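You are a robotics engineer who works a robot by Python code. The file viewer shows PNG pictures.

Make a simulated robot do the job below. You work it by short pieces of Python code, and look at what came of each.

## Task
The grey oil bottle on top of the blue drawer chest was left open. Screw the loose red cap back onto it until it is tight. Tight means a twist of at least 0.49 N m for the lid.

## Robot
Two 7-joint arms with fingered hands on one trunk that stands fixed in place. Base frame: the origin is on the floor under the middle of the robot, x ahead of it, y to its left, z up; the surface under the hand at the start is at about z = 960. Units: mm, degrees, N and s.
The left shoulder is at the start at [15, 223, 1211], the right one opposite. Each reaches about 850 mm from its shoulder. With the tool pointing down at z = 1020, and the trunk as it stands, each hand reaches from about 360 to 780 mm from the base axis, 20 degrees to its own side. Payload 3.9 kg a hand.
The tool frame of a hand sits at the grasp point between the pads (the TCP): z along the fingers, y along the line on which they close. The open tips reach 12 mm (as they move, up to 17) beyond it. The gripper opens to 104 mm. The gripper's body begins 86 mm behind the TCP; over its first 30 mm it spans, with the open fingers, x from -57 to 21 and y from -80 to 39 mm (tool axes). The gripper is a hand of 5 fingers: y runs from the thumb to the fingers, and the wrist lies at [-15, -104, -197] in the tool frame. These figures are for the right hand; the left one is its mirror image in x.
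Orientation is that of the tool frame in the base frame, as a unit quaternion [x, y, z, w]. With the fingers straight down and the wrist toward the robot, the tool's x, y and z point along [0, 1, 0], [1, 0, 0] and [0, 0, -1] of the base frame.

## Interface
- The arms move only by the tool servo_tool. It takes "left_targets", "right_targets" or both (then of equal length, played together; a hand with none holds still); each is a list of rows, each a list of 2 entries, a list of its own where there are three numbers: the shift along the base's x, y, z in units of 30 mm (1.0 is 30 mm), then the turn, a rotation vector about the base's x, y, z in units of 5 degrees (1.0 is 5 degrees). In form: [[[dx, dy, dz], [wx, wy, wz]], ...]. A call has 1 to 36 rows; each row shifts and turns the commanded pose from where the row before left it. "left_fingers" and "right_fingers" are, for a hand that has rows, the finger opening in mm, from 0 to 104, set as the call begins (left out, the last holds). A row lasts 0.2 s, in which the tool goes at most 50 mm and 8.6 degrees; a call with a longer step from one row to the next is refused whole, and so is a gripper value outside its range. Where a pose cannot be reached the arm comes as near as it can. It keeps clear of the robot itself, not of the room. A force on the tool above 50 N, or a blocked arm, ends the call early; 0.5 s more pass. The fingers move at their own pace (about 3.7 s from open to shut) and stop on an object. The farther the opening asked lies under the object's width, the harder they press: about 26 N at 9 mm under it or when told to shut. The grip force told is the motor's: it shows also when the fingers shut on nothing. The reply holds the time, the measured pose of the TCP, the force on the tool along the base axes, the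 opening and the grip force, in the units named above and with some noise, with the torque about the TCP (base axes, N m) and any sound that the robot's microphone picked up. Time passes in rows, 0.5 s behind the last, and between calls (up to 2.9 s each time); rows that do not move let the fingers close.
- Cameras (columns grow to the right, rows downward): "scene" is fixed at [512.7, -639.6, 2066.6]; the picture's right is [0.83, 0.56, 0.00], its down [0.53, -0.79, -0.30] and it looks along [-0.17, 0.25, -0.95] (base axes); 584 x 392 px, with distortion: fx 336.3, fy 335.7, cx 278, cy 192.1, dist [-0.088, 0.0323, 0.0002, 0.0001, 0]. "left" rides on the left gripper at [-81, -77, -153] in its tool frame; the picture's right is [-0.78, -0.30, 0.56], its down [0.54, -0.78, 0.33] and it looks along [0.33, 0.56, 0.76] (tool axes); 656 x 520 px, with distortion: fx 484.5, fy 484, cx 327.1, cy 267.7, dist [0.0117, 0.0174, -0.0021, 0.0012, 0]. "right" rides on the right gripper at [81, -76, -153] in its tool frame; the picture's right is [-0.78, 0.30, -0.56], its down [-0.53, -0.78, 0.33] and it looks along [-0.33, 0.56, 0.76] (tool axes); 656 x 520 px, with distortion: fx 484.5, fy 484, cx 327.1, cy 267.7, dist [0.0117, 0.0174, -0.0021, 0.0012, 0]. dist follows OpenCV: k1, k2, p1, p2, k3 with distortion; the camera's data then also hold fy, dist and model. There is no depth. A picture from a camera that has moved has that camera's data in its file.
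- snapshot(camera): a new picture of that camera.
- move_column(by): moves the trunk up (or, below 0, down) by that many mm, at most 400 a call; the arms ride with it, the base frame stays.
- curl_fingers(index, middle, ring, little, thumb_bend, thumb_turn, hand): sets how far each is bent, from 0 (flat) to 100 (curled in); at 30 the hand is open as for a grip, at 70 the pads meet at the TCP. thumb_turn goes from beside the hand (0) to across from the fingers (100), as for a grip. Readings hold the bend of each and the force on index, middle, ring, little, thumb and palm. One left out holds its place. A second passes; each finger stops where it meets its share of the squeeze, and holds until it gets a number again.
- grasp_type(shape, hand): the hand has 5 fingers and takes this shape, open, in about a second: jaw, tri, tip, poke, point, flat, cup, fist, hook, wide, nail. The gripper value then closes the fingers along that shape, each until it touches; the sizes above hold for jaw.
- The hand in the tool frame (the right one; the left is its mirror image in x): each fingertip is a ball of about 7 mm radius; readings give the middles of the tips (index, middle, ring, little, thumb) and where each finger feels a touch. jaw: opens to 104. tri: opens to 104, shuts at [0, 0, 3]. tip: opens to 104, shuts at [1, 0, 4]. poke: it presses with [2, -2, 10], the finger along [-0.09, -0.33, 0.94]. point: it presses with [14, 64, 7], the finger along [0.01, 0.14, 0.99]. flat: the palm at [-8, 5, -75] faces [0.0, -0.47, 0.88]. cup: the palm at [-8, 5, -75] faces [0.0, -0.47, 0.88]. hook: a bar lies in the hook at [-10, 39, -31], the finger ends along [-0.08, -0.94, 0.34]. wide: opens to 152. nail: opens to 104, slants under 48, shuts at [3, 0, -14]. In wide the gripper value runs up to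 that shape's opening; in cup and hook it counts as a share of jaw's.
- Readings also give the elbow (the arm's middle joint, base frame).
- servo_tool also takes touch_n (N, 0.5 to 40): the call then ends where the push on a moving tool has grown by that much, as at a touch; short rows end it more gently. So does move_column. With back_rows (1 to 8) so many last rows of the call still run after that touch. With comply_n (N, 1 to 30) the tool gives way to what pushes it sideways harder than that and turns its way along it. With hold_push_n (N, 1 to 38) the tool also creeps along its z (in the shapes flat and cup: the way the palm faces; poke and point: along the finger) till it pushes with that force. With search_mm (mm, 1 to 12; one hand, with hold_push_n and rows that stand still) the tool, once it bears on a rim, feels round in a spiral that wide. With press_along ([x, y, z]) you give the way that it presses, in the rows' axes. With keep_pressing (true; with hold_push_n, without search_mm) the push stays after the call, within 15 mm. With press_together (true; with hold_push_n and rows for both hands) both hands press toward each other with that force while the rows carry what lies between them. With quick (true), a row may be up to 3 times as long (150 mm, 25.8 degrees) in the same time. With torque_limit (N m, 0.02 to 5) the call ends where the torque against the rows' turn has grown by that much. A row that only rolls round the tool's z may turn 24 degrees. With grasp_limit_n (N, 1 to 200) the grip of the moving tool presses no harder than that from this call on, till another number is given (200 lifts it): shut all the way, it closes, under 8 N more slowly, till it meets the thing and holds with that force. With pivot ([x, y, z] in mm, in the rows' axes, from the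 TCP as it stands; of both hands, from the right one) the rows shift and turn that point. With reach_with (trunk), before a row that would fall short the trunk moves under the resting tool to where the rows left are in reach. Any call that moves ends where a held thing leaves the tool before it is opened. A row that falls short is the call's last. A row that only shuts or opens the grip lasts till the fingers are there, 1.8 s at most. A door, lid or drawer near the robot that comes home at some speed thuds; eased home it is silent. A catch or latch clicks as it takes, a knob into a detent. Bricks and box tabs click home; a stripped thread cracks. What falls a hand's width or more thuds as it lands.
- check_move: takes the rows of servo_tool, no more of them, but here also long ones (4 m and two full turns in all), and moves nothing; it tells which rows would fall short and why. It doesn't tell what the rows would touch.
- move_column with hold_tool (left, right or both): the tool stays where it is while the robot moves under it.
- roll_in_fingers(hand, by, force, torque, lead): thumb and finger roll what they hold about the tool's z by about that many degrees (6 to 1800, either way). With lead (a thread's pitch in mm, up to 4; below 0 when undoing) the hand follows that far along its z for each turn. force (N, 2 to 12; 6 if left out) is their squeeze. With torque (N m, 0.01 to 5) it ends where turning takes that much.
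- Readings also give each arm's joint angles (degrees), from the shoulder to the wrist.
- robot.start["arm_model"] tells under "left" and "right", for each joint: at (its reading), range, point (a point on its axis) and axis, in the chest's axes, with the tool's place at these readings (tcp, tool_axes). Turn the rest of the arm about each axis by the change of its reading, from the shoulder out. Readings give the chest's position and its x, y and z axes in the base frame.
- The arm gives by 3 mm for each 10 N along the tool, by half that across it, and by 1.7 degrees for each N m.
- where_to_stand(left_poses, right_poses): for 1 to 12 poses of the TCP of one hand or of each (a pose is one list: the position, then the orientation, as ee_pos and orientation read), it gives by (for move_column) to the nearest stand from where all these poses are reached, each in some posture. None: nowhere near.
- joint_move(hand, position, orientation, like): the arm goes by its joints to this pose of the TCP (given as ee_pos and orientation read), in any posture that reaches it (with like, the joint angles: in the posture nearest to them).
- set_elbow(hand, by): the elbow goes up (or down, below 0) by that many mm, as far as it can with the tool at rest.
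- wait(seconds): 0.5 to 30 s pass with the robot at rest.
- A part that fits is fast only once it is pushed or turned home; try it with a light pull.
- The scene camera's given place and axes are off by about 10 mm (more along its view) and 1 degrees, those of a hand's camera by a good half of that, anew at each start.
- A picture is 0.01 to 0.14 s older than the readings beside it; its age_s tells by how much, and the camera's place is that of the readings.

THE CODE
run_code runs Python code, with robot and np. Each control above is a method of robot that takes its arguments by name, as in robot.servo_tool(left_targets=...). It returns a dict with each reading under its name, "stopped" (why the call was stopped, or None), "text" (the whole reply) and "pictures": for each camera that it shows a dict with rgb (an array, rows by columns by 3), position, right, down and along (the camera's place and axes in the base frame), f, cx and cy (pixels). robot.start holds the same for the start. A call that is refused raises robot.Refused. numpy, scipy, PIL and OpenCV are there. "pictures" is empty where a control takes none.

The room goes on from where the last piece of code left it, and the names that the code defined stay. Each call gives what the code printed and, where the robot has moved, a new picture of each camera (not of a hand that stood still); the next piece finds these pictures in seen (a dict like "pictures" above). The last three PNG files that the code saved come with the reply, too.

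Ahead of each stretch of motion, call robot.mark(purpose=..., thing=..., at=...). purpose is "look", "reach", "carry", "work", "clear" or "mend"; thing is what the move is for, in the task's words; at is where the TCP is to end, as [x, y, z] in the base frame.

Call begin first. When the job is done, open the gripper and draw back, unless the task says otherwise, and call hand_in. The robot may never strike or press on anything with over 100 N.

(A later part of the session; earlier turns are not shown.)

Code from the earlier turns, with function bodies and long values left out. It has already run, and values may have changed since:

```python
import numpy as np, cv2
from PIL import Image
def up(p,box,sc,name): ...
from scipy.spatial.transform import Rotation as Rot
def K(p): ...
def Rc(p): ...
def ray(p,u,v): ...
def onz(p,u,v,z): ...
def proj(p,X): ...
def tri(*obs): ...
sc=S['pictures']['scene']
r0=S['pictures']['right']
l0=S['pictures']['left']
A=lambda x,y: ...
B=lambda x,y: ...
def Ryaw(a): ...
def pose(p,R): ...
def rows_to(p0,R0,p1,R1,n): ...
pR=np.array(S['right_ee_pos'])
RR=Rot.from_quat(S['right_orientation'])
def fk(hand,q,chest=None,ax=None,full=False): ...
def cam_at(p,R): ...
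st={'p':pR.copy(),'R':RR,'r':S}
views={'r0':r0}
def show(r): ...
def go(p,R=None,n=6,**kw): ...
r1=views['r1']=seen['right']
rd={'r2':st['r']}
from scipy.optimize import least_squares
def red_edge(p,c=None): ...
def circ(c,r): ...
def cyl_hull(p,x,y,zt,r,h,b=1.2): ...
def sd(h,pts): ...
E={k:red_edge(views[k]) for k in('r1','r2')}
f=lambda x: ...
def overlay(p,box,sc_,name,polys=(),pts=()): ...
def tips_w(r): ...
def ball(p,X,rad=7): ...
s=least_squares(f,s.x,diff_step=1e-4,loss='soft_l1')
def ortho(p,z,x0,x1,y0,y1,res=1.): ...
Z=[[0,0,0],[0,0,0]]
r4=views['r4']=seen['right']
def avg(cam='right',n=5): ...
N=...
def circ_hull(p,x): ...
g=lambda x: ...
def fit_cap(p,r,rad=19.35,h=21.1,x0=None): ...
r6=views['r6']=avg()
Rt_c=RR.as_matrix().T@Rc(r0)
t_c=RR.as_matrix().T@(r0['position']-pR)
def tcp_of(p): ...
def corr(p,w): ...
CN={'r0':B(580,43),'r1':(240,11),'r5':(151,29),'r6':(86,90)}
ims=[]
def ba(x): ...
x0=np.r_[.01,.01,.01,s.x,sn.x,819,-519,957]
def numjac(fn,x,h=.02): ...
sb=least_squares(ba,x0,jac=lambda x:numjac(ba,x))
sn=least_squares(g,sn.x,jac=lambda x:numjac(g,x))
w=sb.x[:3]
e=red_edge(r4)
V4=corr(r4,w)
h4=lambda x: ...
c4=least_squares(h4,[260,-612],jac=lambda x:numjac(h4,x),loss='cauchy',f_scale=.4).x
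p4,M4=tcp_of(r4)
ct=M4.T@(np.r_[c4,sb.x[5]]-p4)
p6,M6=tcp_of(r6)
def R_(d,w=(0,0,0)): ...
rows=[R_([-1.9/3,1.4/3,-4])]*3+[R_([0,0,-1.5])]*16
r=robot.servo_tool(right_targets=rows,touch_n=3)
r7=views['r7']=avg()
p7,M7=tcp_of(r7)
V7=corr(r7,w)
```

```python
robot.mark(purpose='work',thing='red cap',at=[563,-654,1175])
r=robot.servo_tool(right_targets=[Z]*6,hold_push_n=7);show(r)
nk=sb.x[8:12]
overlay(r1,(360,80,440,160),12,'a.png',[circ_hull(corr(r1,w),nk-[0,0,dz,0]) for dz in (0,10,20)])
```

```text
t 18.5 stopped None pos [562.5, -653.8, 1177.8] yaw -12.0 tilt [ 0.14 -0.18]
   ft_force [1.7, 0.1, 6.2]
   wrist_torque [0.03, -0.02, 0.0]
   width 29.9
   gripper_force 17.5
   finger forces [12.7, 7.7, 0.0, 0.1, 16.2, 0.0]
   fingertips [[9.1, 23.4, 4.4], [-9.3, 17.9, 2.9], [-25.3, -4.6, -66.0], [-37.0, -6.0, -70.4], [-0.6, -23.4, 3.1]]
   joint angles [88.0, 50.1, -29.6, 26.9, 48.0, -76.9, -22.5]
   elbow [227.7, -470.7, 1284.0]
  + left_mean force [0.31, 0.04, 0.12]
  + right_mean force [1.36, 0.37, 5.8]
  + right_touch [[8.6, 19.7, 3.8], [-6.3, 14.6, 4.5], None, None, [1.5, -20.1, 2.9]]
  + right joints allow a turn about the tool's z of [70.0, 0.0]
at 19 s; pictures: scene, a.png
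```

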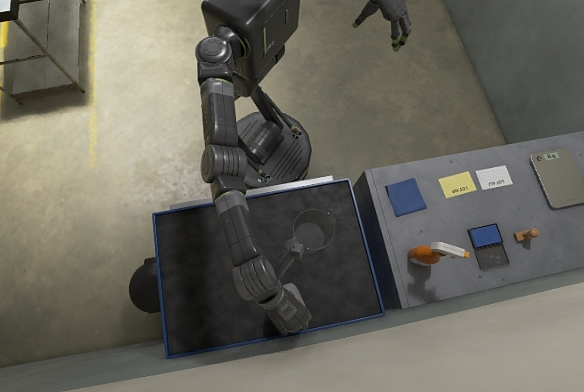

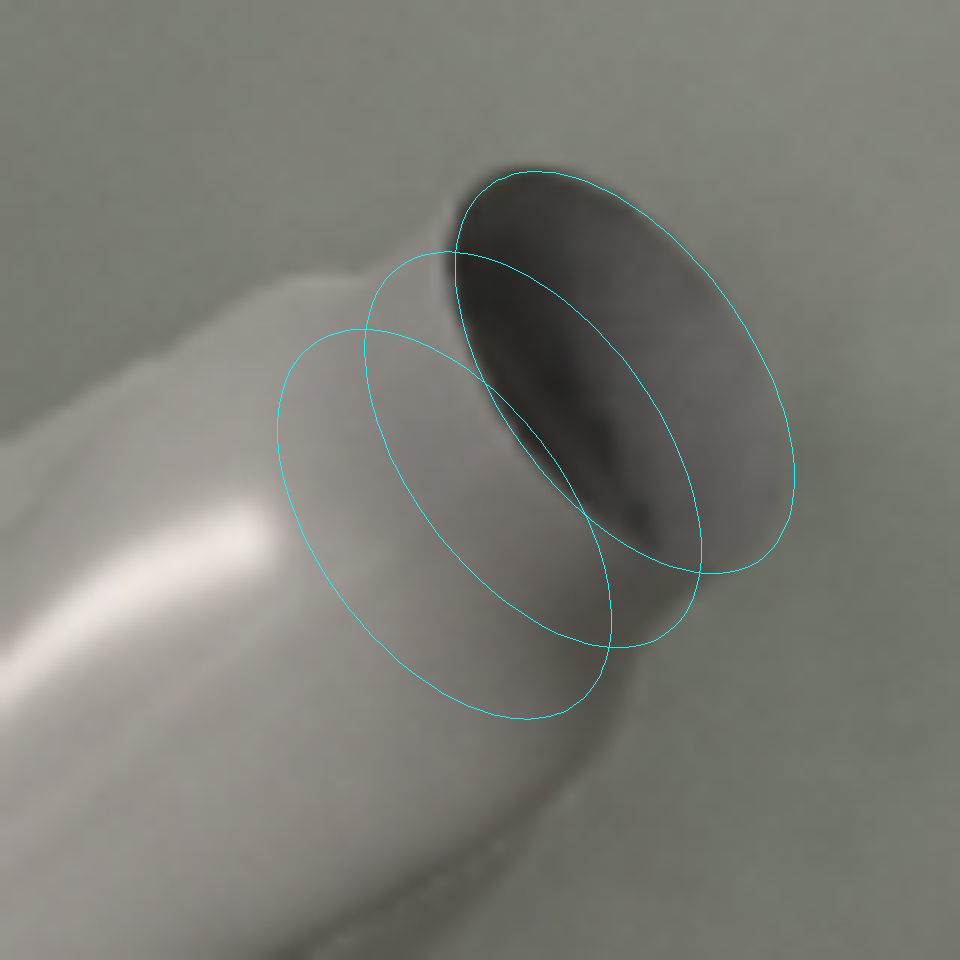

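```python
r8=views['r8']=avg(); rd['r8']=st['r']
z0=953.
polys={'r0':[[(5,160),(120,160),(100,270),(120,320),(190,345),(255,330),(275,360),(330,400),(260,470),(240,510),(40,510),(5,370)],[(200,160),(280,155),(320,265),(262,300),(255,200)]],
'r1':[[(3,200),(60,235),(160,250),(240,245),(300,290),(330,320),(360,370),(320,420),(255,450),(180,440),(165,510),(55,510),(3,430)],[(190,30),(232,28),(305,145),(250,200),(228,130),(222,80)],[(3,32),(38,32),(33,190),(3,190)]],
'r2':[[(3,30),(180,55),(250,10),(290,10),(288,70),(325,110),(390,160),(330,215),(300,280),(290,335),(190,345),(175,430),(255,460),(255,515),(3,515)]],
'r3':[[(3,3),(365,3),(385,30),(440,90),(420,170),(340,210),(300,290),(245,330),(245,420),(255,515),(3,515)]],
'r4':[[(3,3),(365,3),(385,30),(440,90),(420,170),(340,210),(290,290),(245,330),(245,420),(255,515),(3,515)]],
'r5':[[(3,52),(143,46),(232,205),(140,295),(160,350),(240,400),(270,450),(350,515),(3,515),(3,385),(70,330),(35,250),(35,150)]],
'r6':[[(3,117),(78,108),(195,318),(120,365),(55,440),(60,515),(3,515)]],
'r7':[[(3,100),(83,93),(205,310),(120,360),(62,440),(65,515),(3,515)]],
'r8':[[(3,100),(83,93),(205,310),(120,360),(62,440),(65,515),(3,515)]]}
X0,X1,Y0,Y1=130,820,-800,-280
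def orth2(k,V):
    p=V[k];m=np.zeros(p['rgb'].shape[:2],np.uint8)
    for q in polys[k]: cv2.fillPoly(m,[np.array(q,np.int32)],255)
    c=dict(p);c['rgb']=np.dstack([cv2.GaussianBlur(p['rgb'].astype(np.float32).mean(2),(0,0),.7),m.astype(np.float32)])
    o=ortho(c,z0,X0,X1,Y0,Y1);mm=(o[...,1]>250).astype(np.float32)
    xs,ys=np.meshgrid(np.arange(X0,X1),np.arange(Y0,Y1));mm*=((np.dstack([xs,ys,xs*0+z0])-p['position'])@p['along']>50)
    L=np.log(o[...,0]+5);gb=lambda s_:cv2.GaussianBlur(L*mm,(0,0),s_)/(cv2.GaussianBlur(mm,(0,0),s_)+1e-6)
    return ((gb(1.2)-gb(6))*mm).astype(np.float32),mm>0
V={k:corr(views[k],w) for k in polys}
OO={k:orth2(k,V) for k in polys}
import itertools
def matches():
    out=[];h=18;sr=5
    for a,b in itertools.combinations(polys,2):
        Ia,ma=OO[a];Ib,mb=OO[b];n=0
        for y in range(h+sr,Y1-Y0-h-sr,16):
            for x in range(h+sr,X1-X0-h-sr,16):
                if not(ma[y-h:y+h+1,x-h:x+h+1].all() and mb[y-h-2:y+h+3,x-h-2:x+h+3].all()): continue
                c=cv2.matchTemplate(Ib[y-h-sr:y+h+sr+1,x-h-sr:x+h+sr+1],Ia[y-h:y+h+1,x-h:x+h+1],cv2.TM_CCOEFF_NORMED)
                j,i=np.unravel_index(c.argmax(),c.shape)
                if c.max()<.75 or min(i,j)==0 or max(i,j)==2*sr: continue
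                n9=c[j-1:j+2,i-1:i+2].astype(float);gr=np.array([n9[1,2]-n9[1,0],n9[2,1]-n9[0,1]])/2
                hxy=(n9[2,2]+n9[0,0]-n9[0,2]-n9[2,0])/4
                H=np.array([[n9[1,2]+n9[1,0]-2*n9[1,1],hxy],[hxy,n9[2,1]+n9[0,1]-2*n9[1,1]]]);d=-np.linalg.solve(H,gr)
                out.append((a,b,proj(V[a],[X0+x,Y0+y,z0])[0],proj(V[b],[X0+x+i-sr+d[0],Y0+y+j-sr+d[1],z0])[0]));n+=1
        if n: print(a,b,n,end='; ')
    return out
MM=matches()
print(len(MM))
```

```text
r0 r1 133; r0 r2 80; r0 r3 54; r0 r4 52; r0 r5 53; r0 r6 20; r0 r7 20; r0 r8 19; r1 r2 85; r1 r3 59; r1 r4 57; r1 r5 43; r1 r6 15; r1 r7 17; r1 r8 17; r2 r3 59; r2 r4 57; r2 r5 21; r3 r4 59; r3 r5 16; r4 r5 15; r5 r6 29; r5 r7 30; r5 r8 28; r6 r7 36; r6 r8 34; r7 r8 34; 1142
at 19 s; pictures: none, as the robot has not moved
```

```python
keys=list(polys)
def und(p,uv): x=cv2.undistortPoints(np.array(uv,float).reshape(-1,1,2),K(p),np.array(p['dist']))[:,0];return np.c_[x,np.ones(len(x))]
ia=np.array([keys.index(m[0]) for m in MM]);ib=np.array([keys.index(m[1]) for m in MM])
da=und(r0,[m[2] for m in MM]);db=und(r0,[m[3] for m in MM])
CN2={'r0':(274+212/15-.5,130+203/15-.5),'r1':(225+(680-450)/15-.5,197/15-.5),'r5':(136+230/15-.5,18+(651-450)/15-.5),'r6':(71+(664-450)/15-.5,79+(649-450)/15-.5)}
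prior={k:(views[k]['position'] if k not in rd else views[k]['position']+(np.array(rd[k]['right_ee_pos'])-tcp_of(views[k])[0])/2) for k in keys}
def build(x):
    V={}
    for i,k in enumerate(keys):
        c=corr(views[k],x[:3]+x[16+6*i+3:16+6*i+6]);c['position']=prior[k]+x[16+6*i:16+6*i+3];V[k]=c
    return V
def ba2(x):
    V=build(x);Rs=np.array([Rc(V[k]) for k in keys]);Ps=np.array([V[k]['position'] for k in keys])
    def hit(i,d): D=np.einsum('nij,nj->ni',Rs[i],d);return (Ps[i]+D*((x[15]-Ps[i][:,2])/D[:,2])[:,None])[:,:2]
    res=[x[:3]/.6,((hit(ia,da)-hit(ib,db))/.8).ravel(),(x[16:].reshape(-1,6)/[.7,.7,.7,.1,.1,.1]).ravel()]
    res+=[sd(cyl_hull(V[k],*x[3:8]),E[k])/.8 for k in E]
    res+=[sd(circ_hull(V[k],x[8:12]),N[k])/.4 for k in N]
    res+=[(proj(V[k],x[12:15])[0]-CN2[k])/.4 for k in CN2]
    return np.concatenate(res)
x=np.r_[sb.x,z0,np.zeros(6*len(keys))]
for it in range(8):
    J=numjac(ba2,x,.01);rr=ba2(x);wt=1/np.sqrt(np.maximum(1,abs(rr)/1.5));x=x-np.linalg.lstsq(J*wt[:,None],rr*wt,rcond=None)[0]
print(x[:16],np.std(rr));print(x[16:].reshape(-1,6));xb=x;VB=build(x)
print('sd',np.sqrt(np.diag(np.linalg.inv(J.T@J)))[:16])
for k in ('r3','r4','r5','r6','r7','r8'):
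    e=red_edge(views[k]);e=e[~((e[:,1]>392)&(e[:,0]>285)&(e[:,0]<335))] if k!='r3' else e
    h_=lambda y:sd(cyl_hull(VB[k],*y,*xb[6:8]),e)
    q=least_squares(h_,tcp_of(VB[k])[0]+[3,0,0],jac=lambda y:numjac(h_,y),loss='cauchy',f_scale=.4)
    pk,Mk=tcp_of(VB[k]);print(k,'cap top',q.x,'tool',Mk.T@(q.x-pk),'tcp',pk,np.median(abs(q.fun)))
up(r8,(225,280,395,440),6,'b.png')
```

```text
[   0.11    0.27    0.49  258.01 -614.32  973.49   19.42   21.89  566.87 -653.9  1163.27   16.83  818.87 -522.6   960.03  951.73] 0.3413509364980841
[[-0.25 -0.57 -0.39 -0.02  0.02 -0.  ]
 [-0.83  0.29  0.13  0.05 -0.   -0.07]
 [ 0.59  0.27 -0.21  0.04 -0.02  0.04]
 [-0.02  0.22  0.96 -0.04 -0.03  0.07]
 [-0.32 -0.22 -0.21 -0.01  0.03  0.04]
 [ 0.57  0.42  0.21 -0.01  0.01 -0.05]
 [ 0.12 -0.52 -0.01 -0.01  0.03  0.03]
 [ 0.24 -0.03 -0.25  0.02  0.01 -0.01]
 [-0.08  0.17 -0.23 -0.01 -0.03 -0.03]]
sd [0.09 0.1  0.1  0.48 0.58 0.71 0.07 0.26 0.59 0.75 0.56 0.07 1.78 1.31 1.5  0.62]
r3 cap top [ 258.08 -614.53  973.24] tool [-1.29 -0.12  0.51] tcp [ 258.48 -613.31  973.75] 0.21933216440658437
r4 cap top [ 260.53 -614.27  972.89] tool [-0.06  2.99 -0.13] tcp [ 257.63 -613.57  972.74] 0.2246653277347025
r5 cap top [ 446.42 -629.63 1214.93] tool [-0.33  2.97  0.46] tcp [ 443.59 -628.66 1215.38] 0.2001685126597973
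r6 cap top [ 569.1  -656.66 1199.88] tool [-0.14  3.1   0.83] tcp [ 566.1  -655.86 1200.69] 0.20732607152880259
r7 cap top [ 567.55 -655.31 1179.47] tool [0.62 3.33 0.38] tcp [ 564.17 -655.2  1179.83] 0.1709569392442448
r8 cap top [ 567.56 -655.2  1179.05] tool [ 0.41  3.52 -0.48] tcp [ 564.05 -654.83 1178.53] 0.18409955998244554
at 19 s; pictures: b.png
```

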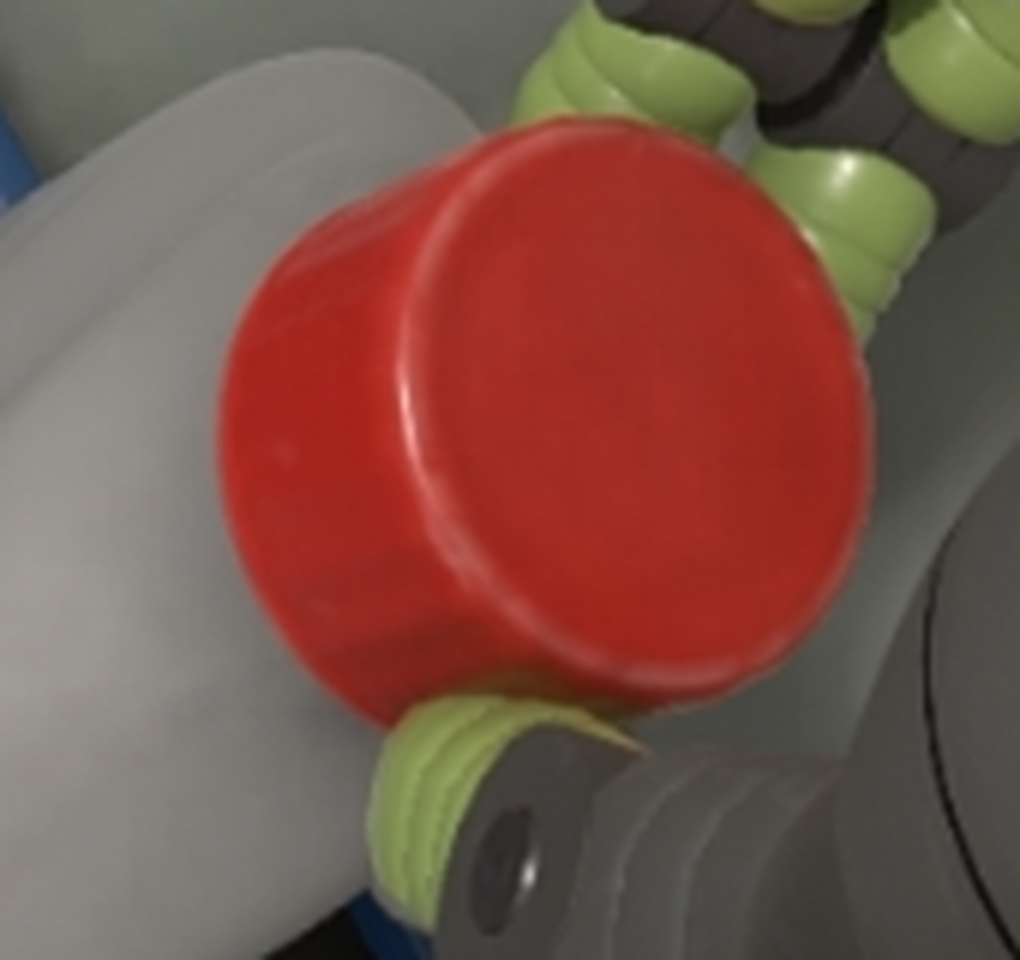

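```python
def yaw_of(r): M=Rot.from_quat(r['right_orientation']).as_matrix();return np.degrees(np.arctan2(M[1,1],M[0,1]))
def turn_rows(a0,steps,c0,c1=None,dz=0):
    c1=c0 if c1 is None else c1;rows=[];a=a0;n=len(steps);off=Ryaw(a).apply([*c0,0])
    for i,s_ in enumerate(steps):
        a+=s_;c=np.array(c0)+(np.array(c1)-c0)*(i+1)/n;o2=Ryaw(a).apply([*c,0]);rows.append(R_(off-o2+[0,0,dz/n],(0,0,s_)));off=o2
    return rows
rows=turn_rows(-12,[-4,-6]+[-8]*7+[-4],(5.8,-.5))
ck=robot.check_move(right_targets=rows)['text'];print(ck)
if 'every row' in ck:
    r=robot.servo_tool(right_targets=rows,hold_push_n=6,torque_limit=.2);show(r)
```

```text
every row is in reach
right fingertips at the last pose, as now bent (base frame): [[569.0, -671.0, 1170.0], [550.0, -668.0, 1172.0], [531.0, -648.0, 1241.0], [519.0, -648.0, 1245.0], [553.0, -625.0, 1171.0]]
t 21.1 stopped None pos [558.1, -649.3, 1177.9] yaw -81.9 tilt [-0.23 -0.02]
   ft_force [0.5, 0.9, 4.5]
   wrist_torque [-0.02, -0.04, 0.06]
   width 30.0
   gripper_force 17.5
   finger forces [10.6, 4.9, 0.0, 0.1, 14.5, 0.0]
   fingertips [[9.1, 23.4, 4.4], [-8.3, 17.5, 3.3], [-25.3, -4.6, -66.0], [-37.0, -6.0, -70.4], [-0.1, -24.9, 2.8]]
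   joint angles [88.5, 41.4, -39.0, 29.8, 12.0, -91.0, 54.1]
   elbow [265.1, -431.7, 1281.7]
  + right_touch [[7.9, 18.5, 4.5], [-6.4, 13.5, 2.2], None, None, [2.3, -20.5, 3.0]]
  + right joints allow a turn about the tool's z of [0.0, -80.0]
at 21 s; pictures: scene, right
```

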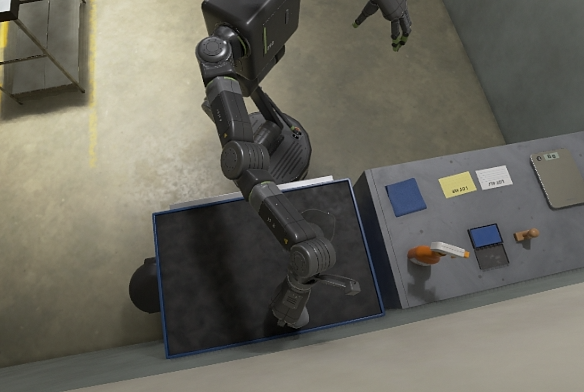

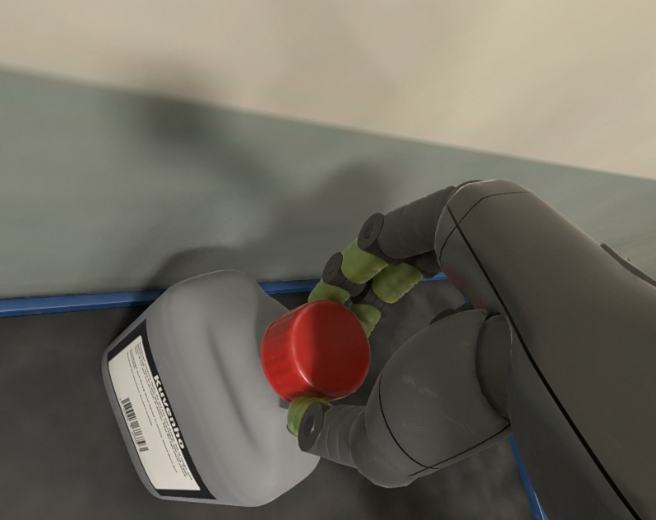

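```python
r9=views['r9']=avg(n=3); rd['r9']=st['r']
rows=[R_([0,0,1.5])]+turn_rows(-82,[14,21,21,14],(5.8,-.5),(1.0,0),dz=2.5)
ck=robot.check_move(right_targets=rows)['text'];print(ck)
if 'every row' in ck:
    r=robot.servo_tool(right_targets=[Z]+rows,right_fingers=54);show(r)
up(r9,(225,260,395,460),5,'b.png')
```

```text
every row is in reach
right fingertips at the last pose, as now bent (base frame): [[586.0, -645.0, 1175.0], [578.0, -660.0, 1176.0], [552.0, -672.0, 1245.0], [548.0, -684.0, 1249.0], [537.0, -644.0, 1176.0]]
t 24.0 stopped None pos [563.6, -648.9, 1178.2] yaw -11.9 tilt [ 0.14 -0.18]
   ft_force [0.0, 0.0, -1.3]
   wrist_torque [-0.04, 0.01, 0.01]
   width 53.8
   gripper_force 0.1
   finger forces [0.0, 0.1, 0.0, 0.0, 0.1, 0.0]
   fingertips [[9.3, 34.5, 3.5], [-8.7, 34.6, 3.0], [-25.2, -7.3, -55.6], [-35.6, -8.8, -62.4], [0.5, -35.3, 3.2]]
   joint angles [86.0, 50.0, -25.9, 29.7, 45.6, -78.5, -21.5]
   elbow [228.3, -468.8, 1273.0]
  + right joints allow a turn about the tool's z of [70.0, 0.0]
at 24 s; pictures: scene, right, b.png
```

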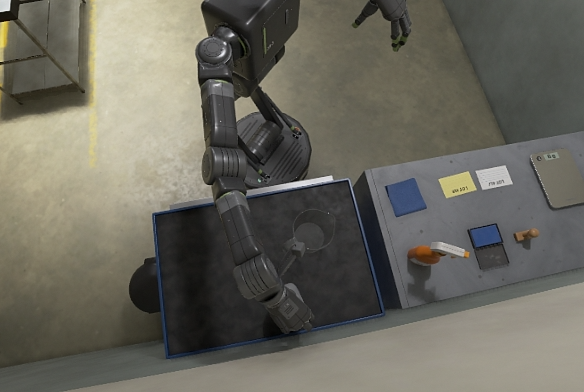

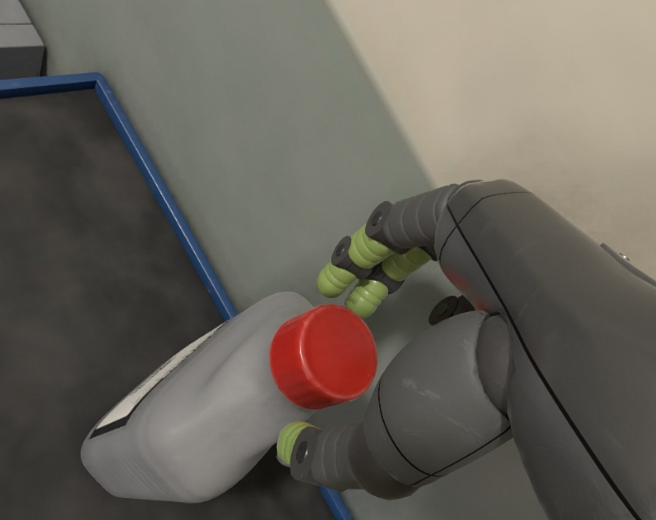

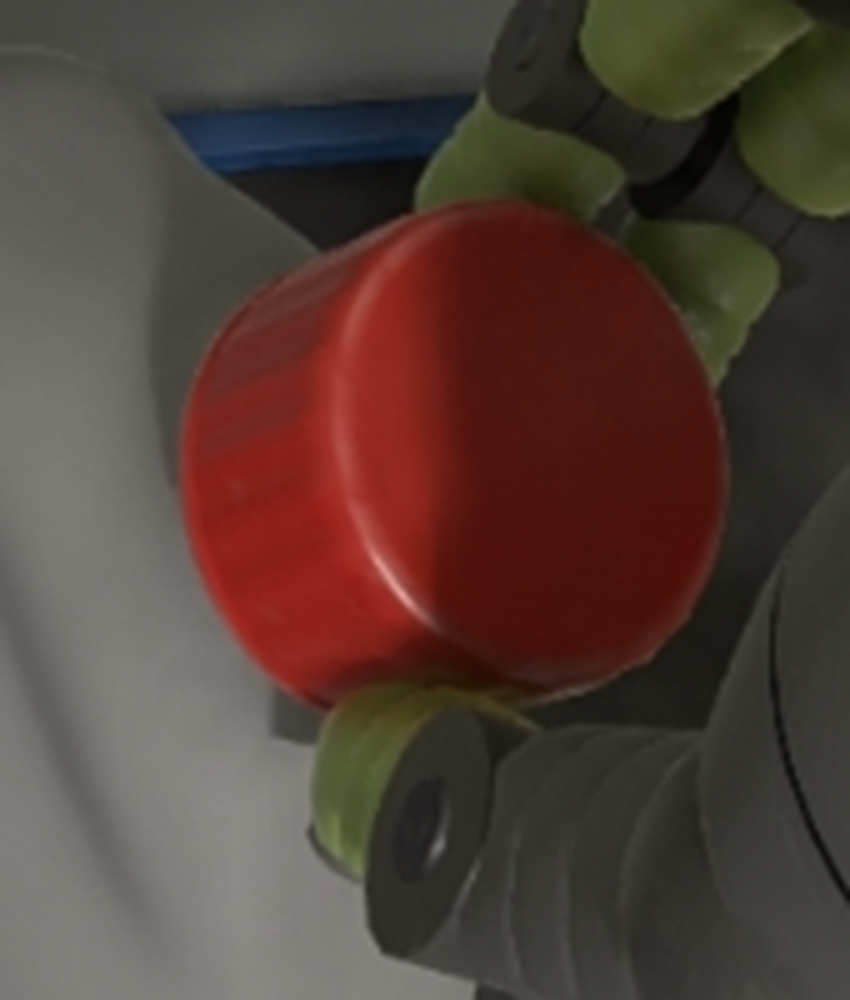

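```python
def cap_now(p,held=False):
    Vk=corr(p,xb[:3]);e=red_edge(p)
    if held: e=e[~((e[:,1]>392)&(e[:,0]>285)&(e[:,0]<335))]
    h_=lambda y:sd(cyl_hull(Vk,*y,*xb[6:8]),e)
    q=least_squares(h_,tcp_of(Vk)[0]+[3,0,0],jac=lambda y:numjac(h_,y),loss='cauchy',f_scale=.4)
    pk,Mk=tcp_of(Vk);t=Mk.T@(q.x-pk);print('cap top',q.x,'tool (corrected)',t+[5.2,-4.0,-8.3],'tcp',pk,round(float(np.median(abs(q.fun))),2));return q.x,Vk
r10=views['r10']=avg(n=3); rd['r10']=st['r']
c,Vk=cap_now(r10);cap_now(r9,True)
overlay(r10,(235,270,405,470),5,'a.png',[cyl_hull(Vk,*c,*xb[6:8])])
```

```text
cap top [ 566.66 -654.21 1179.54] tool (corrected) [ 1.28  0.04 -7.82] tcp [ 563.55 -649.52 1179.98] 0.17
cap top [ 557.26 -654.55 1179.  ] tool (corrected) [ 5.44 -0.78 -8.5 ] tcp [ 556.59 -651.39 1178.78] 0.19
at 24 s; pictures: a.png
```

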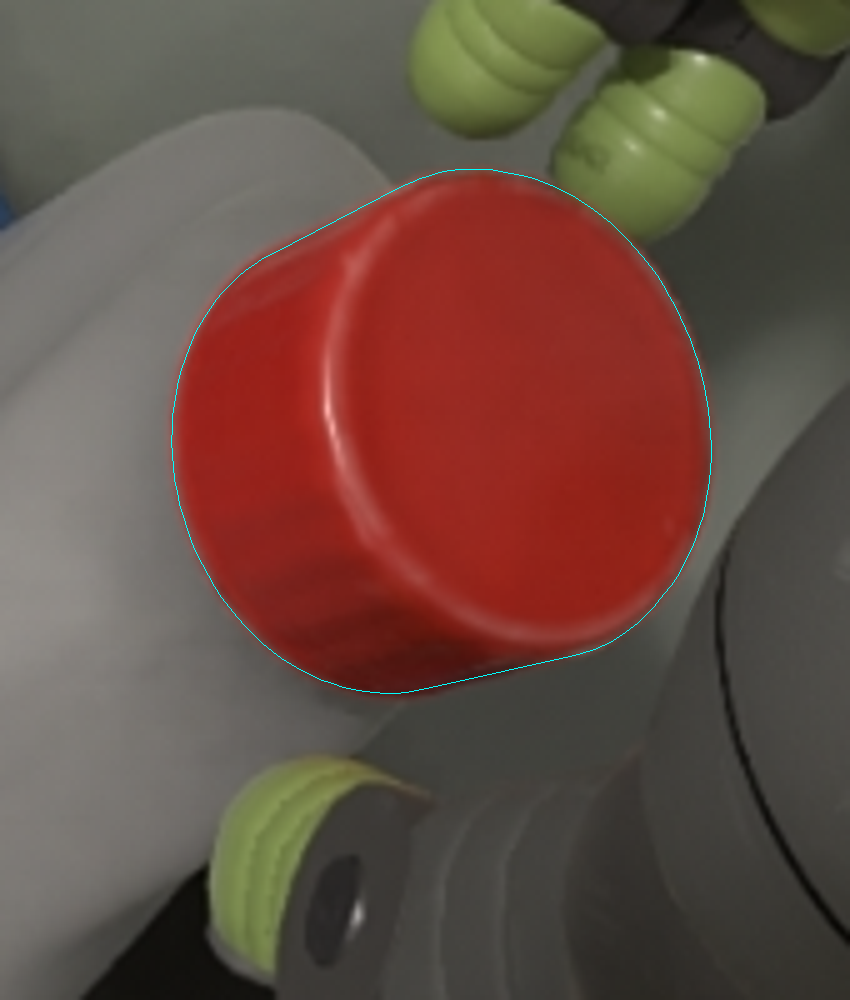

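```python
C=(1.0,0)
STEP=[-5]+[-8]*7+[-6,-3]
r=robot.servo_tool(right_targets=[Z],right_fingers=24);show(r)
if r['stopped'] is None and np.hypot(*r['right_ft_force'][:2])<3.5:
    r=robot.servo_tool(right_targets=turn_rows(-12,STEP,C),hold_push_n=6,torque_limit=.2);show(r)
```

```text
t 26.2 stopped None pos [562.5, -649.0, 1179.2] yaw -12.0 tilt [ 0.14 -0.18]
   ft_force [1.9, 0.0, 1.1]
   wrist_torque [-0.01, -0.05, 0.01]
   width 29.2
   gripper_force 15.0
   finger forces [8.3, 8.1, 0.0, 0.0, 13.8, 0.0]
   fingertips [[9.6, 22.4, 4.2], [-8.6, 20.9, 4.2], [-25.1, -6.3, -64.3], [-36.6, -5.7, -70.1], [0.2, -25.2, 3.2]]
   joint angles [85.1, 50.4, -25.6, 31.5, 45.8, -79.1, -20.6]
   elbow [230.5, -472.9, 1272.1]
  + left_mean force [-0.07, -0.03, 0.12]
  + right_mean force [0.29, 0.37, 0.05]
  + right_touch [[6.9, 18.3, 4.4], [-7.2, 17.4, 4.2], None, None, [0.3, -20.4, 3.0]]
  + right joints allow a turn about the tool's z of [70.0, -10.0]
t 28.7 stopped None pos [561.3, -647.8, 1177.1] yaw -82.0 tilt [ 0.12 -0.11]
   ft_force [-0.2, -0.2, 6.7]
   wrist_torque [-0.01, 0.01, 0.06]
   width 30.2
   gripper_force 19.0
   finger forces [10.3, 8.6, 0.0, 0.0, 17.8, 0.0]
   fingertips [[9.6, 22.4, 4.2], [-7.7, 20.6, 4.0], [-25.2, -4.2, -66.3], [-37.3, -6.2, -71.1], [0.2, -25.2, 3.2]]
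   joint angles [88.2, 40.1, -35.7, 28.9, 8.6, -90.5, 53.8]
   elbow [268.1, -423.5, 1279.9]
  + right_touch [[6.8, 17.9, 4.1], [-6.0, 17.0, 3.2], None, None, [0.0, -19.3, 2.7]]
  + right joints allow a turn about the tool's z of [0.0, -80.0]
at 29 s; pictures: scene, right
```

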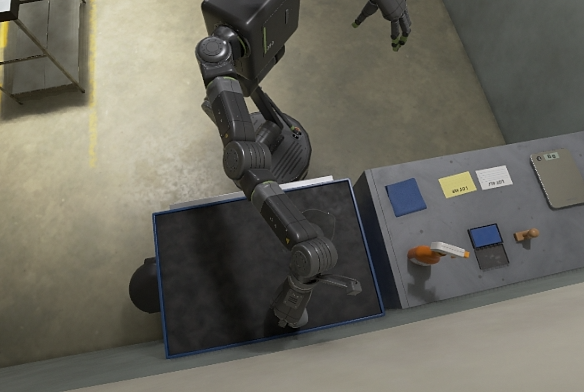

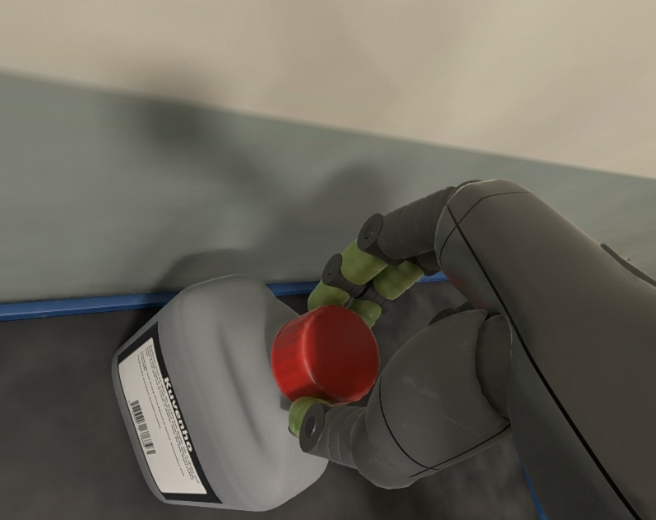

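```python
views['r11']=seen['right'];cap_now(views['r11'],True)
def back(dz=4.5,steps=(14,21,21,14),a0=-82):
    rows=[Z]+turn_rows(a0,list(steps),C,dz=dz)
    r=robot.servo_tool(right_targets=rows,right_fingers=50);show(r);return r
r=back(5)
views['r12']=avg(n=3);cap_now(views['r12'])
if r['stopped'] is None:
  r=robot.servo_tool(right_targets=[Z],right_fingers=24);show(r)
  if r['stopped'] is None and np.hypot(*r['right_ft_force'][:2])<3.5:
    r=robot.servo_tool(right_targets=turn_rows(-12,STEP,C),hold_push_n=6,torque_limit=.2);show(r)
```

```text
cap top [ 555.95 -654.6  1178.33] tool (corrected) [ 0.71 -0.36 -8.48] tcp [ 559.92 -650.41 1178.15] 0.25
t 31.1 stopped None pos [563.6, -648.5, 1178.7] yaw -11.8 tilt [ 0.06 -0.25]
   ft_force [0.5, 0.3, -0.7]
   wrist_torque [0.05, -0.03, 0.01]
   width 49.6
   gripper_force 0.0
   finger forces [0.1, 0.0, 0.0, 0.0, 0.0, 0.0]
   fingertips [[8.0, 31.8, 4.1], [-9.0, 32.3, 4.4], [-26.2, -6.5, -54.8], [-36.8, -9.0, -60.8], [-0.1, -33.2, 3.3]]
   joint angles [84.7, 49.6, -22.7, 31.3, 43.3, -79.6, -21.5]
   elbow [230.7, -466.8, 1269.4]
  + right joints allow a turn about the tool's z of [70.0, -10.0]
cap top [ 565.08 -654.87 1177.36] tool (corrected) [-1.12 -1.1  -7.1 ] tcp [ 563.56 -648.08 1178.54] 0.19
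t 32.2 stopped None pos [563.9, -648.9, 1178.3] yaw -11.9 tilt [ 0.14 -0.18]
   ft_force [-0.6, -0.5, -1.1]
   wrist_torque [0.03, -0.02, -0.01]
   width 31.6
   gripper_force 25.2
   finger forces [11.0, 11.5, 0.1, 0.0, 22.0, 0.0]
   fingertips [[8.3, 22.9, 4.4], [-8.8, 22.0, 3.1], [-24.8, -7.3, -60.3], [-36.5, -7.0, -67.2], [-0.8, -23.0, 2.8]]
   joint angles [84.7, 49.6, -22.6, 31.3, 43.3, -79.5, -21.4]
   elbow [230.7, -466.8, 1269.4]
  + left_mean force [0.26, 0.09, -0.15]
  + right_mean force [-0.87, 0.17, 0.03]
  + right_touch [[7.3, 18.7, 2.7], [-9.2, 19.2, 3.3], None, None, [1.0, -18.6, 3.9]]
  + right joints allow a turn about the tool's z of [70.0, -10.0]
t 34.9 stopped None pos [562.3, -647.1, 1176.6] yaw -81.9 tilt [ 0.13 -0.22]
   ft_force [1.9, -1.0, 6.6]
   wrist_torque [-0.06, 0.01, 0.06]
   width 31.2
   gripper_force 21.2
   finger forces [11.9, 10.2, 0.0, 0.1, 19.2, 0.1]
   fingertips [[8.8, 24.0, 3.7], [-7.7, 23.0, 3.1], [-24.5, -4.0, -65.8], [-37.3, -4.8, -71.3], [-0.8, -23.0, 2.8]]
   joint angles [87.7, 39.4, -32.8, 29.0, 5.9, -90.5, 53.2]
   elbow [268.3, -423.7, 1279.7]
  + right_touch [[6.7, 20.4, 4.0], [-7.0, 18.9, 2.7], None, None, [1.5, -17.6, 3.0]]
  + right joints allow a turn about the tool's z of [0.0, -80.0]
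at 35 s; pictures: scene
```

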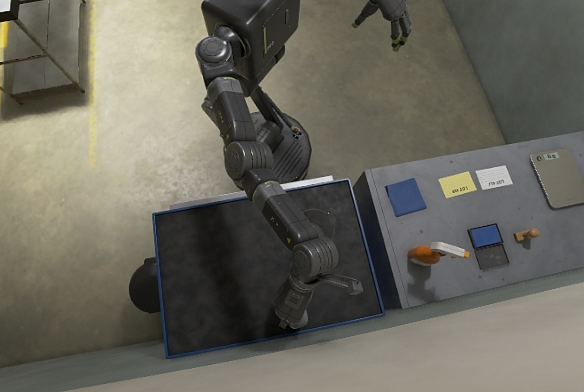

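```python
views['r13']=avg(n=3);cap_now(views['r13'],True)
C=(0.3,0.3)
r=back(4.5)
views['r14']=avg(n=3);cap_now(views['r14'])
Image.fromarray(np.vstack([np.hstack([views['r11']['rgb'],views['r13']['rgb']]),np.hstack([views['r10']['rgb'],views['r14']['rgb']])])).save('a.png')
```

```text
cap top [ 557.87 -655.96 1176.97] tool (corrected) [-0.39  1.57 -7.41] tcp [ 562.65 -649.68 1177.83] 0.32
t 37.2 stopped None pos [562.9, -646.6, 1178.2] yaw -11.9 tilt [-0.11 -0.23]
   ft_force [0.3, 1.0, -0.6]
   wrist_torque [-0.03, -0.02, 0.01]
   width 50.7
   gripper_force 0.2
   finger forces [0.0, 0.0, 0.1, 0.0, 0.0, 0.0]
   fingertips [[8.7, 31.8, 4.3], [-9.3, 31.9, 2.2], [-25.2, -6.7, -54.3], [-35.6, -7.4, -62.2], [0.7, -32.6, 2.6]]
   joint angles [84.1, 49.1, -19.8, 31.8, 40.8, -80.3, -21.7]
   elbow [232.9, -466.7, 1267.3]
  + right joints allow a turn about the tool's z of [70.0, -10.0]
cap top [ 568.2  -655.25 1177.2 ] tool (corrected) [-1.51  1.1  -6.39] tcp [ 564.63 -647.6  1179.08] 0.24
at 37 s; pictures: scene, right, a.png
```

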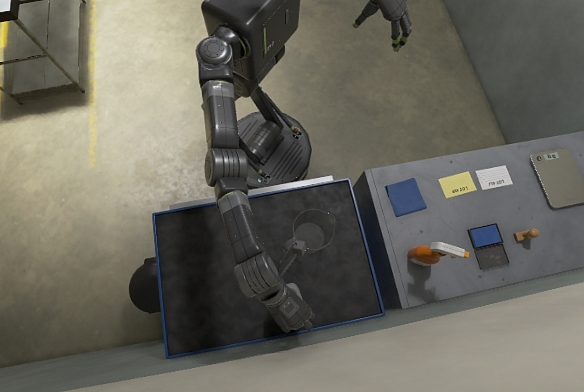

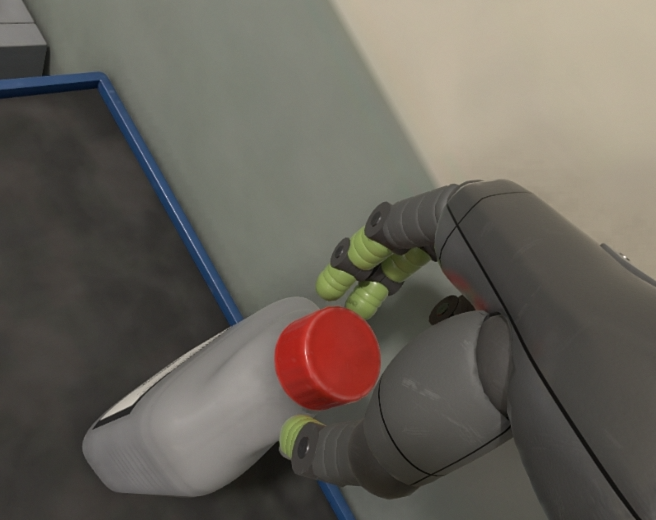

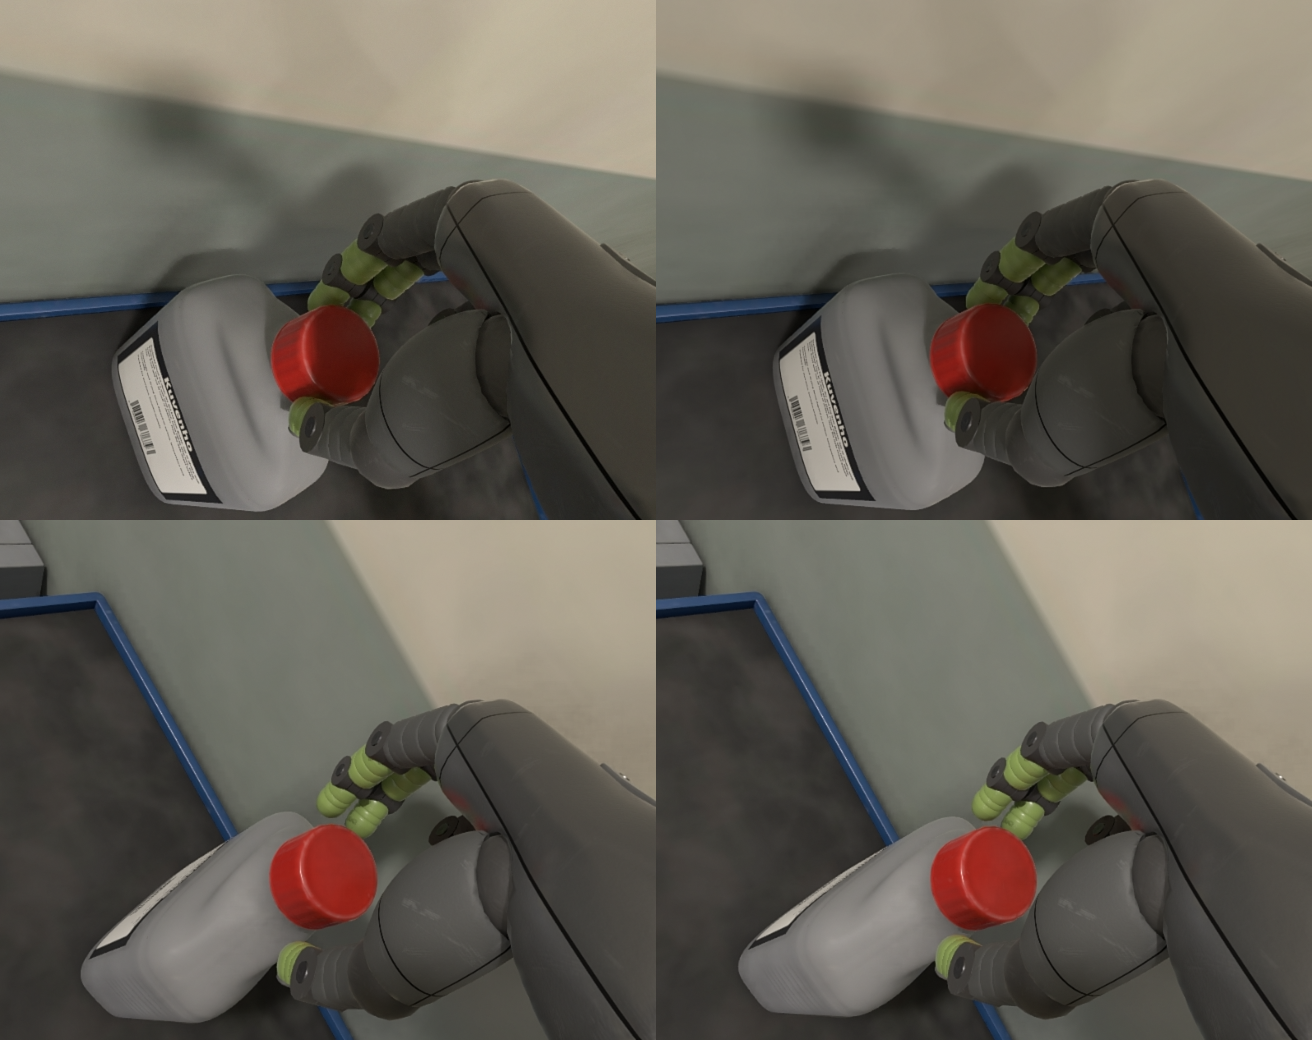

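```python
def label_dir(p,dbg=False):
    Vk=corr(p,xb[:3]);g_=p['rgb'].astype(float).mean(2);roi=np.zeros_like(g_,bool);roi[315:515,70:260]=1
    m=((g_>.8*np.percentile(g_[roi],98))&roi).astype(np.uint8);m=cv2.morphologyEx(m,cv2.MORPH_OPEN,np.ones((2,2),np.uint8))
    n,l,stt,ce=cv2.connectedComponentsWithStats(m);k=1+np.argmax(stt[1:,4]);ys,xs=np.where(l==k)
    hull=cv2.convexHull(np.c_[xs,ys].astype(np.int32));q=cv2.approxPolyDP(hull,5,True)[:,0]
    out=[]
    for a,b in zip(q,np.roll(q,-1,0)):
        if np.linalg.norm(a-b)>100:
            d=onz(Vk,*a,1000)-onz(Vk,*b,1000);out.append(round(float(np.degrees(np.arctan(d[1]/d[0]))),1))
    return out,q.tolist()
for k in('r9','r11','r13'): print(k,label_dir(views[k]))
C=(0.2,0.3)
r=robot.servo_tool(right_targets=[R_([0.2,-1.8,0])]+[Z]*2,right_fingers=24);show(r)
if r['stopped'] is None and np.hypot(*r['right_ft_force'][:2])<3.5 and r['right_gripper_force']>8:
    r=robot.servo_tool(right_targets=[Z]+turn_rows(-12,STEP,C),hold_push_n=10,torque_limit=.2);show(r)
    views['r15']=avg(n=3);cap_now(views['r15'],True);print(label_dir(views['r15']));Image.fromarray(views['r15']['rgb']).save('a.png')
```

```text
r9 ([-32.4], [[200, 490], [156, 488], [139, 454], [110, 364], [140, 337]])
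r11 ([-37.8, -34.5], [[206, 494], [163, 492], [148, 462], [121, 365], [151, 340]])
r13 ([-37.3], [[204, 491], [161, 490], [147, 457], [126, 362], [157, 335]])
t 38.3 stopped None pos [563.6, -650.0, 1178.5] yaw -12.2 tilt [-0.03 -0.32]
   ft_force [-2.0, 0.4, -0.5]
   wrist_torque [0.0, 0.0, -0.01]
   width 31.5
   gripper_force 25.4
   finger forces [12.3, 8.8, 0.0, 0.0, 23.2, 0.1]
   fingertips [[8.6, 24.6, 3.6], [-9.5, 21.4, 2.9], [-25.6, -6.4, -59.7], [-36.8, -7.4, -64.7], [-0.2, -21.7, 1.9]]
   joint angles [85.1, 48.8, -20.1, 30.1, 40.5, -79.6, -22.3]
   elbow [229.5, -466.2, 1270.6]
  + left_mean force [0.16, -0.16, 0.01]
  + right_mean force [-1.08, 0.09, 0.33]
  + right_touch [[7.9, 20.6, 4.3], [-6.6, 18.7, 3.3], None, None, [1.0, -18.4, 2.6]]
  + right joints allow a turn about the tool's z of [70.0, 0.0]
t 41.6 stopped None pos [564.0, -647.5, 1176.8] yaw -81.5 tilt [ 0.37 -0.32]
   ft_force [0.0, 0.4, 10.3]
   wrist_torque [0.0, -0.01, 0.14]
   width 31.3
   gripper_force 20.8
   finger forces [12.7, 7.4, 0.0, 0.0, 21.5, 0.1]
   fingertips [[7.6, 23.8, 4.2], [-9.1, 22.2, 2.7], [-24.6, -4.2, -65.2], [-37.0, -6.0, -70.6], [-0.3, -22.9, 1.0]]
   joint angles [88.0, 38.6, -30.3, 27.2, 3.4, -89.0, 52.1]
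   elbow [273.7, -419.1, 1278.7]
  + right_touch [[6.9, 19.6, 3.7], [-7.1, 17.4, 3.1], None, None, [1.7, -17.9, 1.9]]
  + right joints allow a turn about the tool's z of [0.0, -80.0]
cap top [ 561.23 -656.87 1176.16] tool (corrected) [ 1.66  1.37 -7.17] tcp [ 563.98 -651.05 1177.24] 0.23
([-86.4, -56.1], [[201, 507], [194, 487], [256, 366], [260, 509]])
at 42 s; pictures: scene, right, a.png
```

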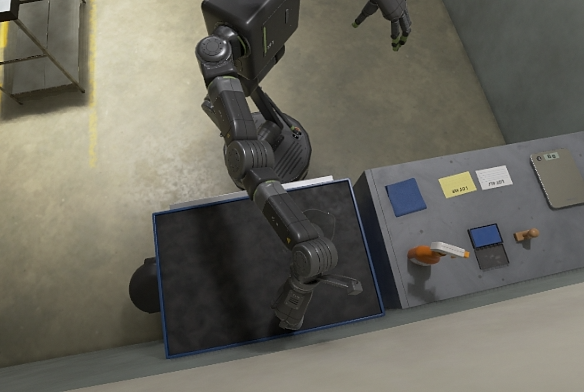

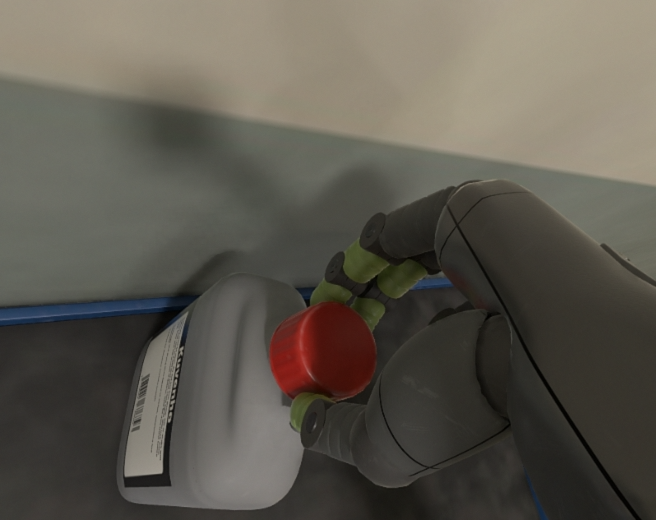

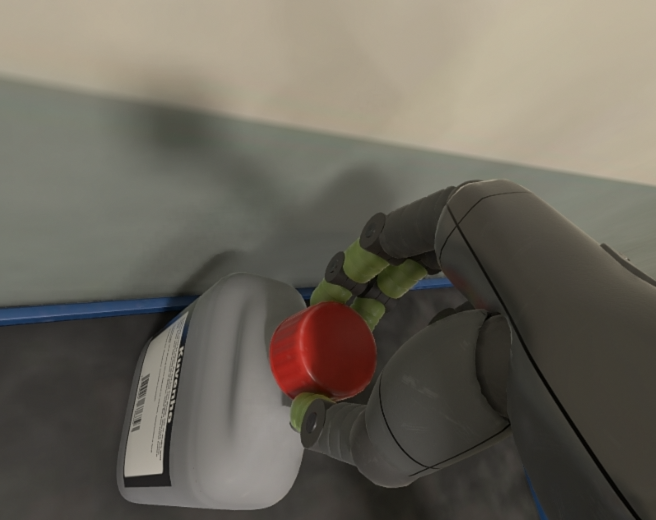

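```python
def ldir(p,a,b):
    Vk=corr(p,xb[:3]);d=onz(Vk,*a,1000)-onz(Vk,*b,1000);return round(float(np.degrees(np.arctan2(d[1],d[0]))),1)
print(ldir(r9,(141,336),(200,490)),ldir(views['r15'],(188,312),(163,474)))
bias=Ryaw(-12).apply([5.2,-4,-8.3]);print(bias)
print('spout',tri((VB['r0'],*B(292,96)),(VB['r1'],60,8)))
print('handle top',tri((VB['r0'],*B(442,312)),(VB['r1'],194,152)))
print('handle outer',tri((VB['r0'],*B(480,378)),(VB['r1'],225,190)))
print('cab corner',tri((sc,365,169),(l0,541,255)),'spray',tri((sc,417,256),(r0,153,66)))
rr_=st['r'];pN=np.array(rr_['right_ee_pos']);RN=Rot.from_quat(rr_['right_orientation'])
pLn=np.array(rr_['left_ee_pos']);RLn=Rot.from_quat(rr_['left_orientation']);print(pLn,rr_['left_joint angles'],rr_['chest position'])
for P in ([540,-270,1205],[600,-320,1205],[350,-330,1205]):
  for a in (-60,-80,-100,-120,-140):
    rows=rows_to(pN,RN,P,Ryaw(-50),4)+rows_to(P,Ryaw(-50),P,Ryaw(a),3)
    print(P,a,robot.check_move(right_targets=rows)['text'].split('\n')[0][:200])
```

```text
-32.9 -63.1
[-2.83  5.92  8.3 ]
spout (array([ 532.02, -383.17, 1094.54]), [0.5, 0.5])
handle top (array([ 481.89, -501.71, 1078.75]), [0.1, 0.1])
handle outer (array([ 459.03, -533.71, 1081.59]), [0.4, 0.4])
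cab corner (array([531.17, -96.44, 939.07]), [3.1, 3.1]) spray (array([ 841.75, -271.93,  889.4 ]), [13.9, 13.9])
[ 369.2   -1.4 1386.4] [120.1, 13.1, -63.6, 95.3, 85.0, -115.2, 79.5] [-29.7, -0.5, 1271.8]
[540, -270, 1205] -60 every row is in reach
[540, -270, 1205] -80 every row is in reach
[540, -270, 1205] -100 every row is in reach
[540, -270, 1205] -120 every row is in reach
[540, -270, 1205] -140 right hand would fall short: row 7 (row 7: joint 3, 6 at its end (1 is at the shoulder); short by 2.0 mm and 6.0 degrees; another posture of the arm reaches the last pose; with reach_with the robot lo
[600, -320, 1205] -60 every row is in reach
[600, -320, 1205] -80 every row is in reach
[600, -320, 1205] -100 every row is in reach
[600, -320, 1205] -120 right hand would fall short: row 7 (row 7: joint 4, 6 at its end (1 is at the shoulder); short by 1.0 mm and 5.0 degrees; no clear posture reaches the last pose from here; it does with the tool turned
[600, -320, 1205] -140 right hand would fall short: row 7 (row 7: joint 6 at its end (1 is at the shoulder); short by 2.0 mm and 25.0 degrees; no clear posture reaches the last pose from here; it does with the tool turned b
[350, -330, 1205] -60 every row is in reach
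[350, -330, 1205] -80 every row is in reach
[350, -330, 1205] -100 every row is in reach
[350, -330, 1205] -120 every row is in reach
[350, -330, 1205] -140 right hand would fall short: row 7 (row 7: joint 3, 7 at its end (1 is at the shoulder); short by 2.0 mm and 4.0 degrees; another posture of the arm reaches the last pose; with reach_with the robot lo
at 42 s; pictures: scene
```

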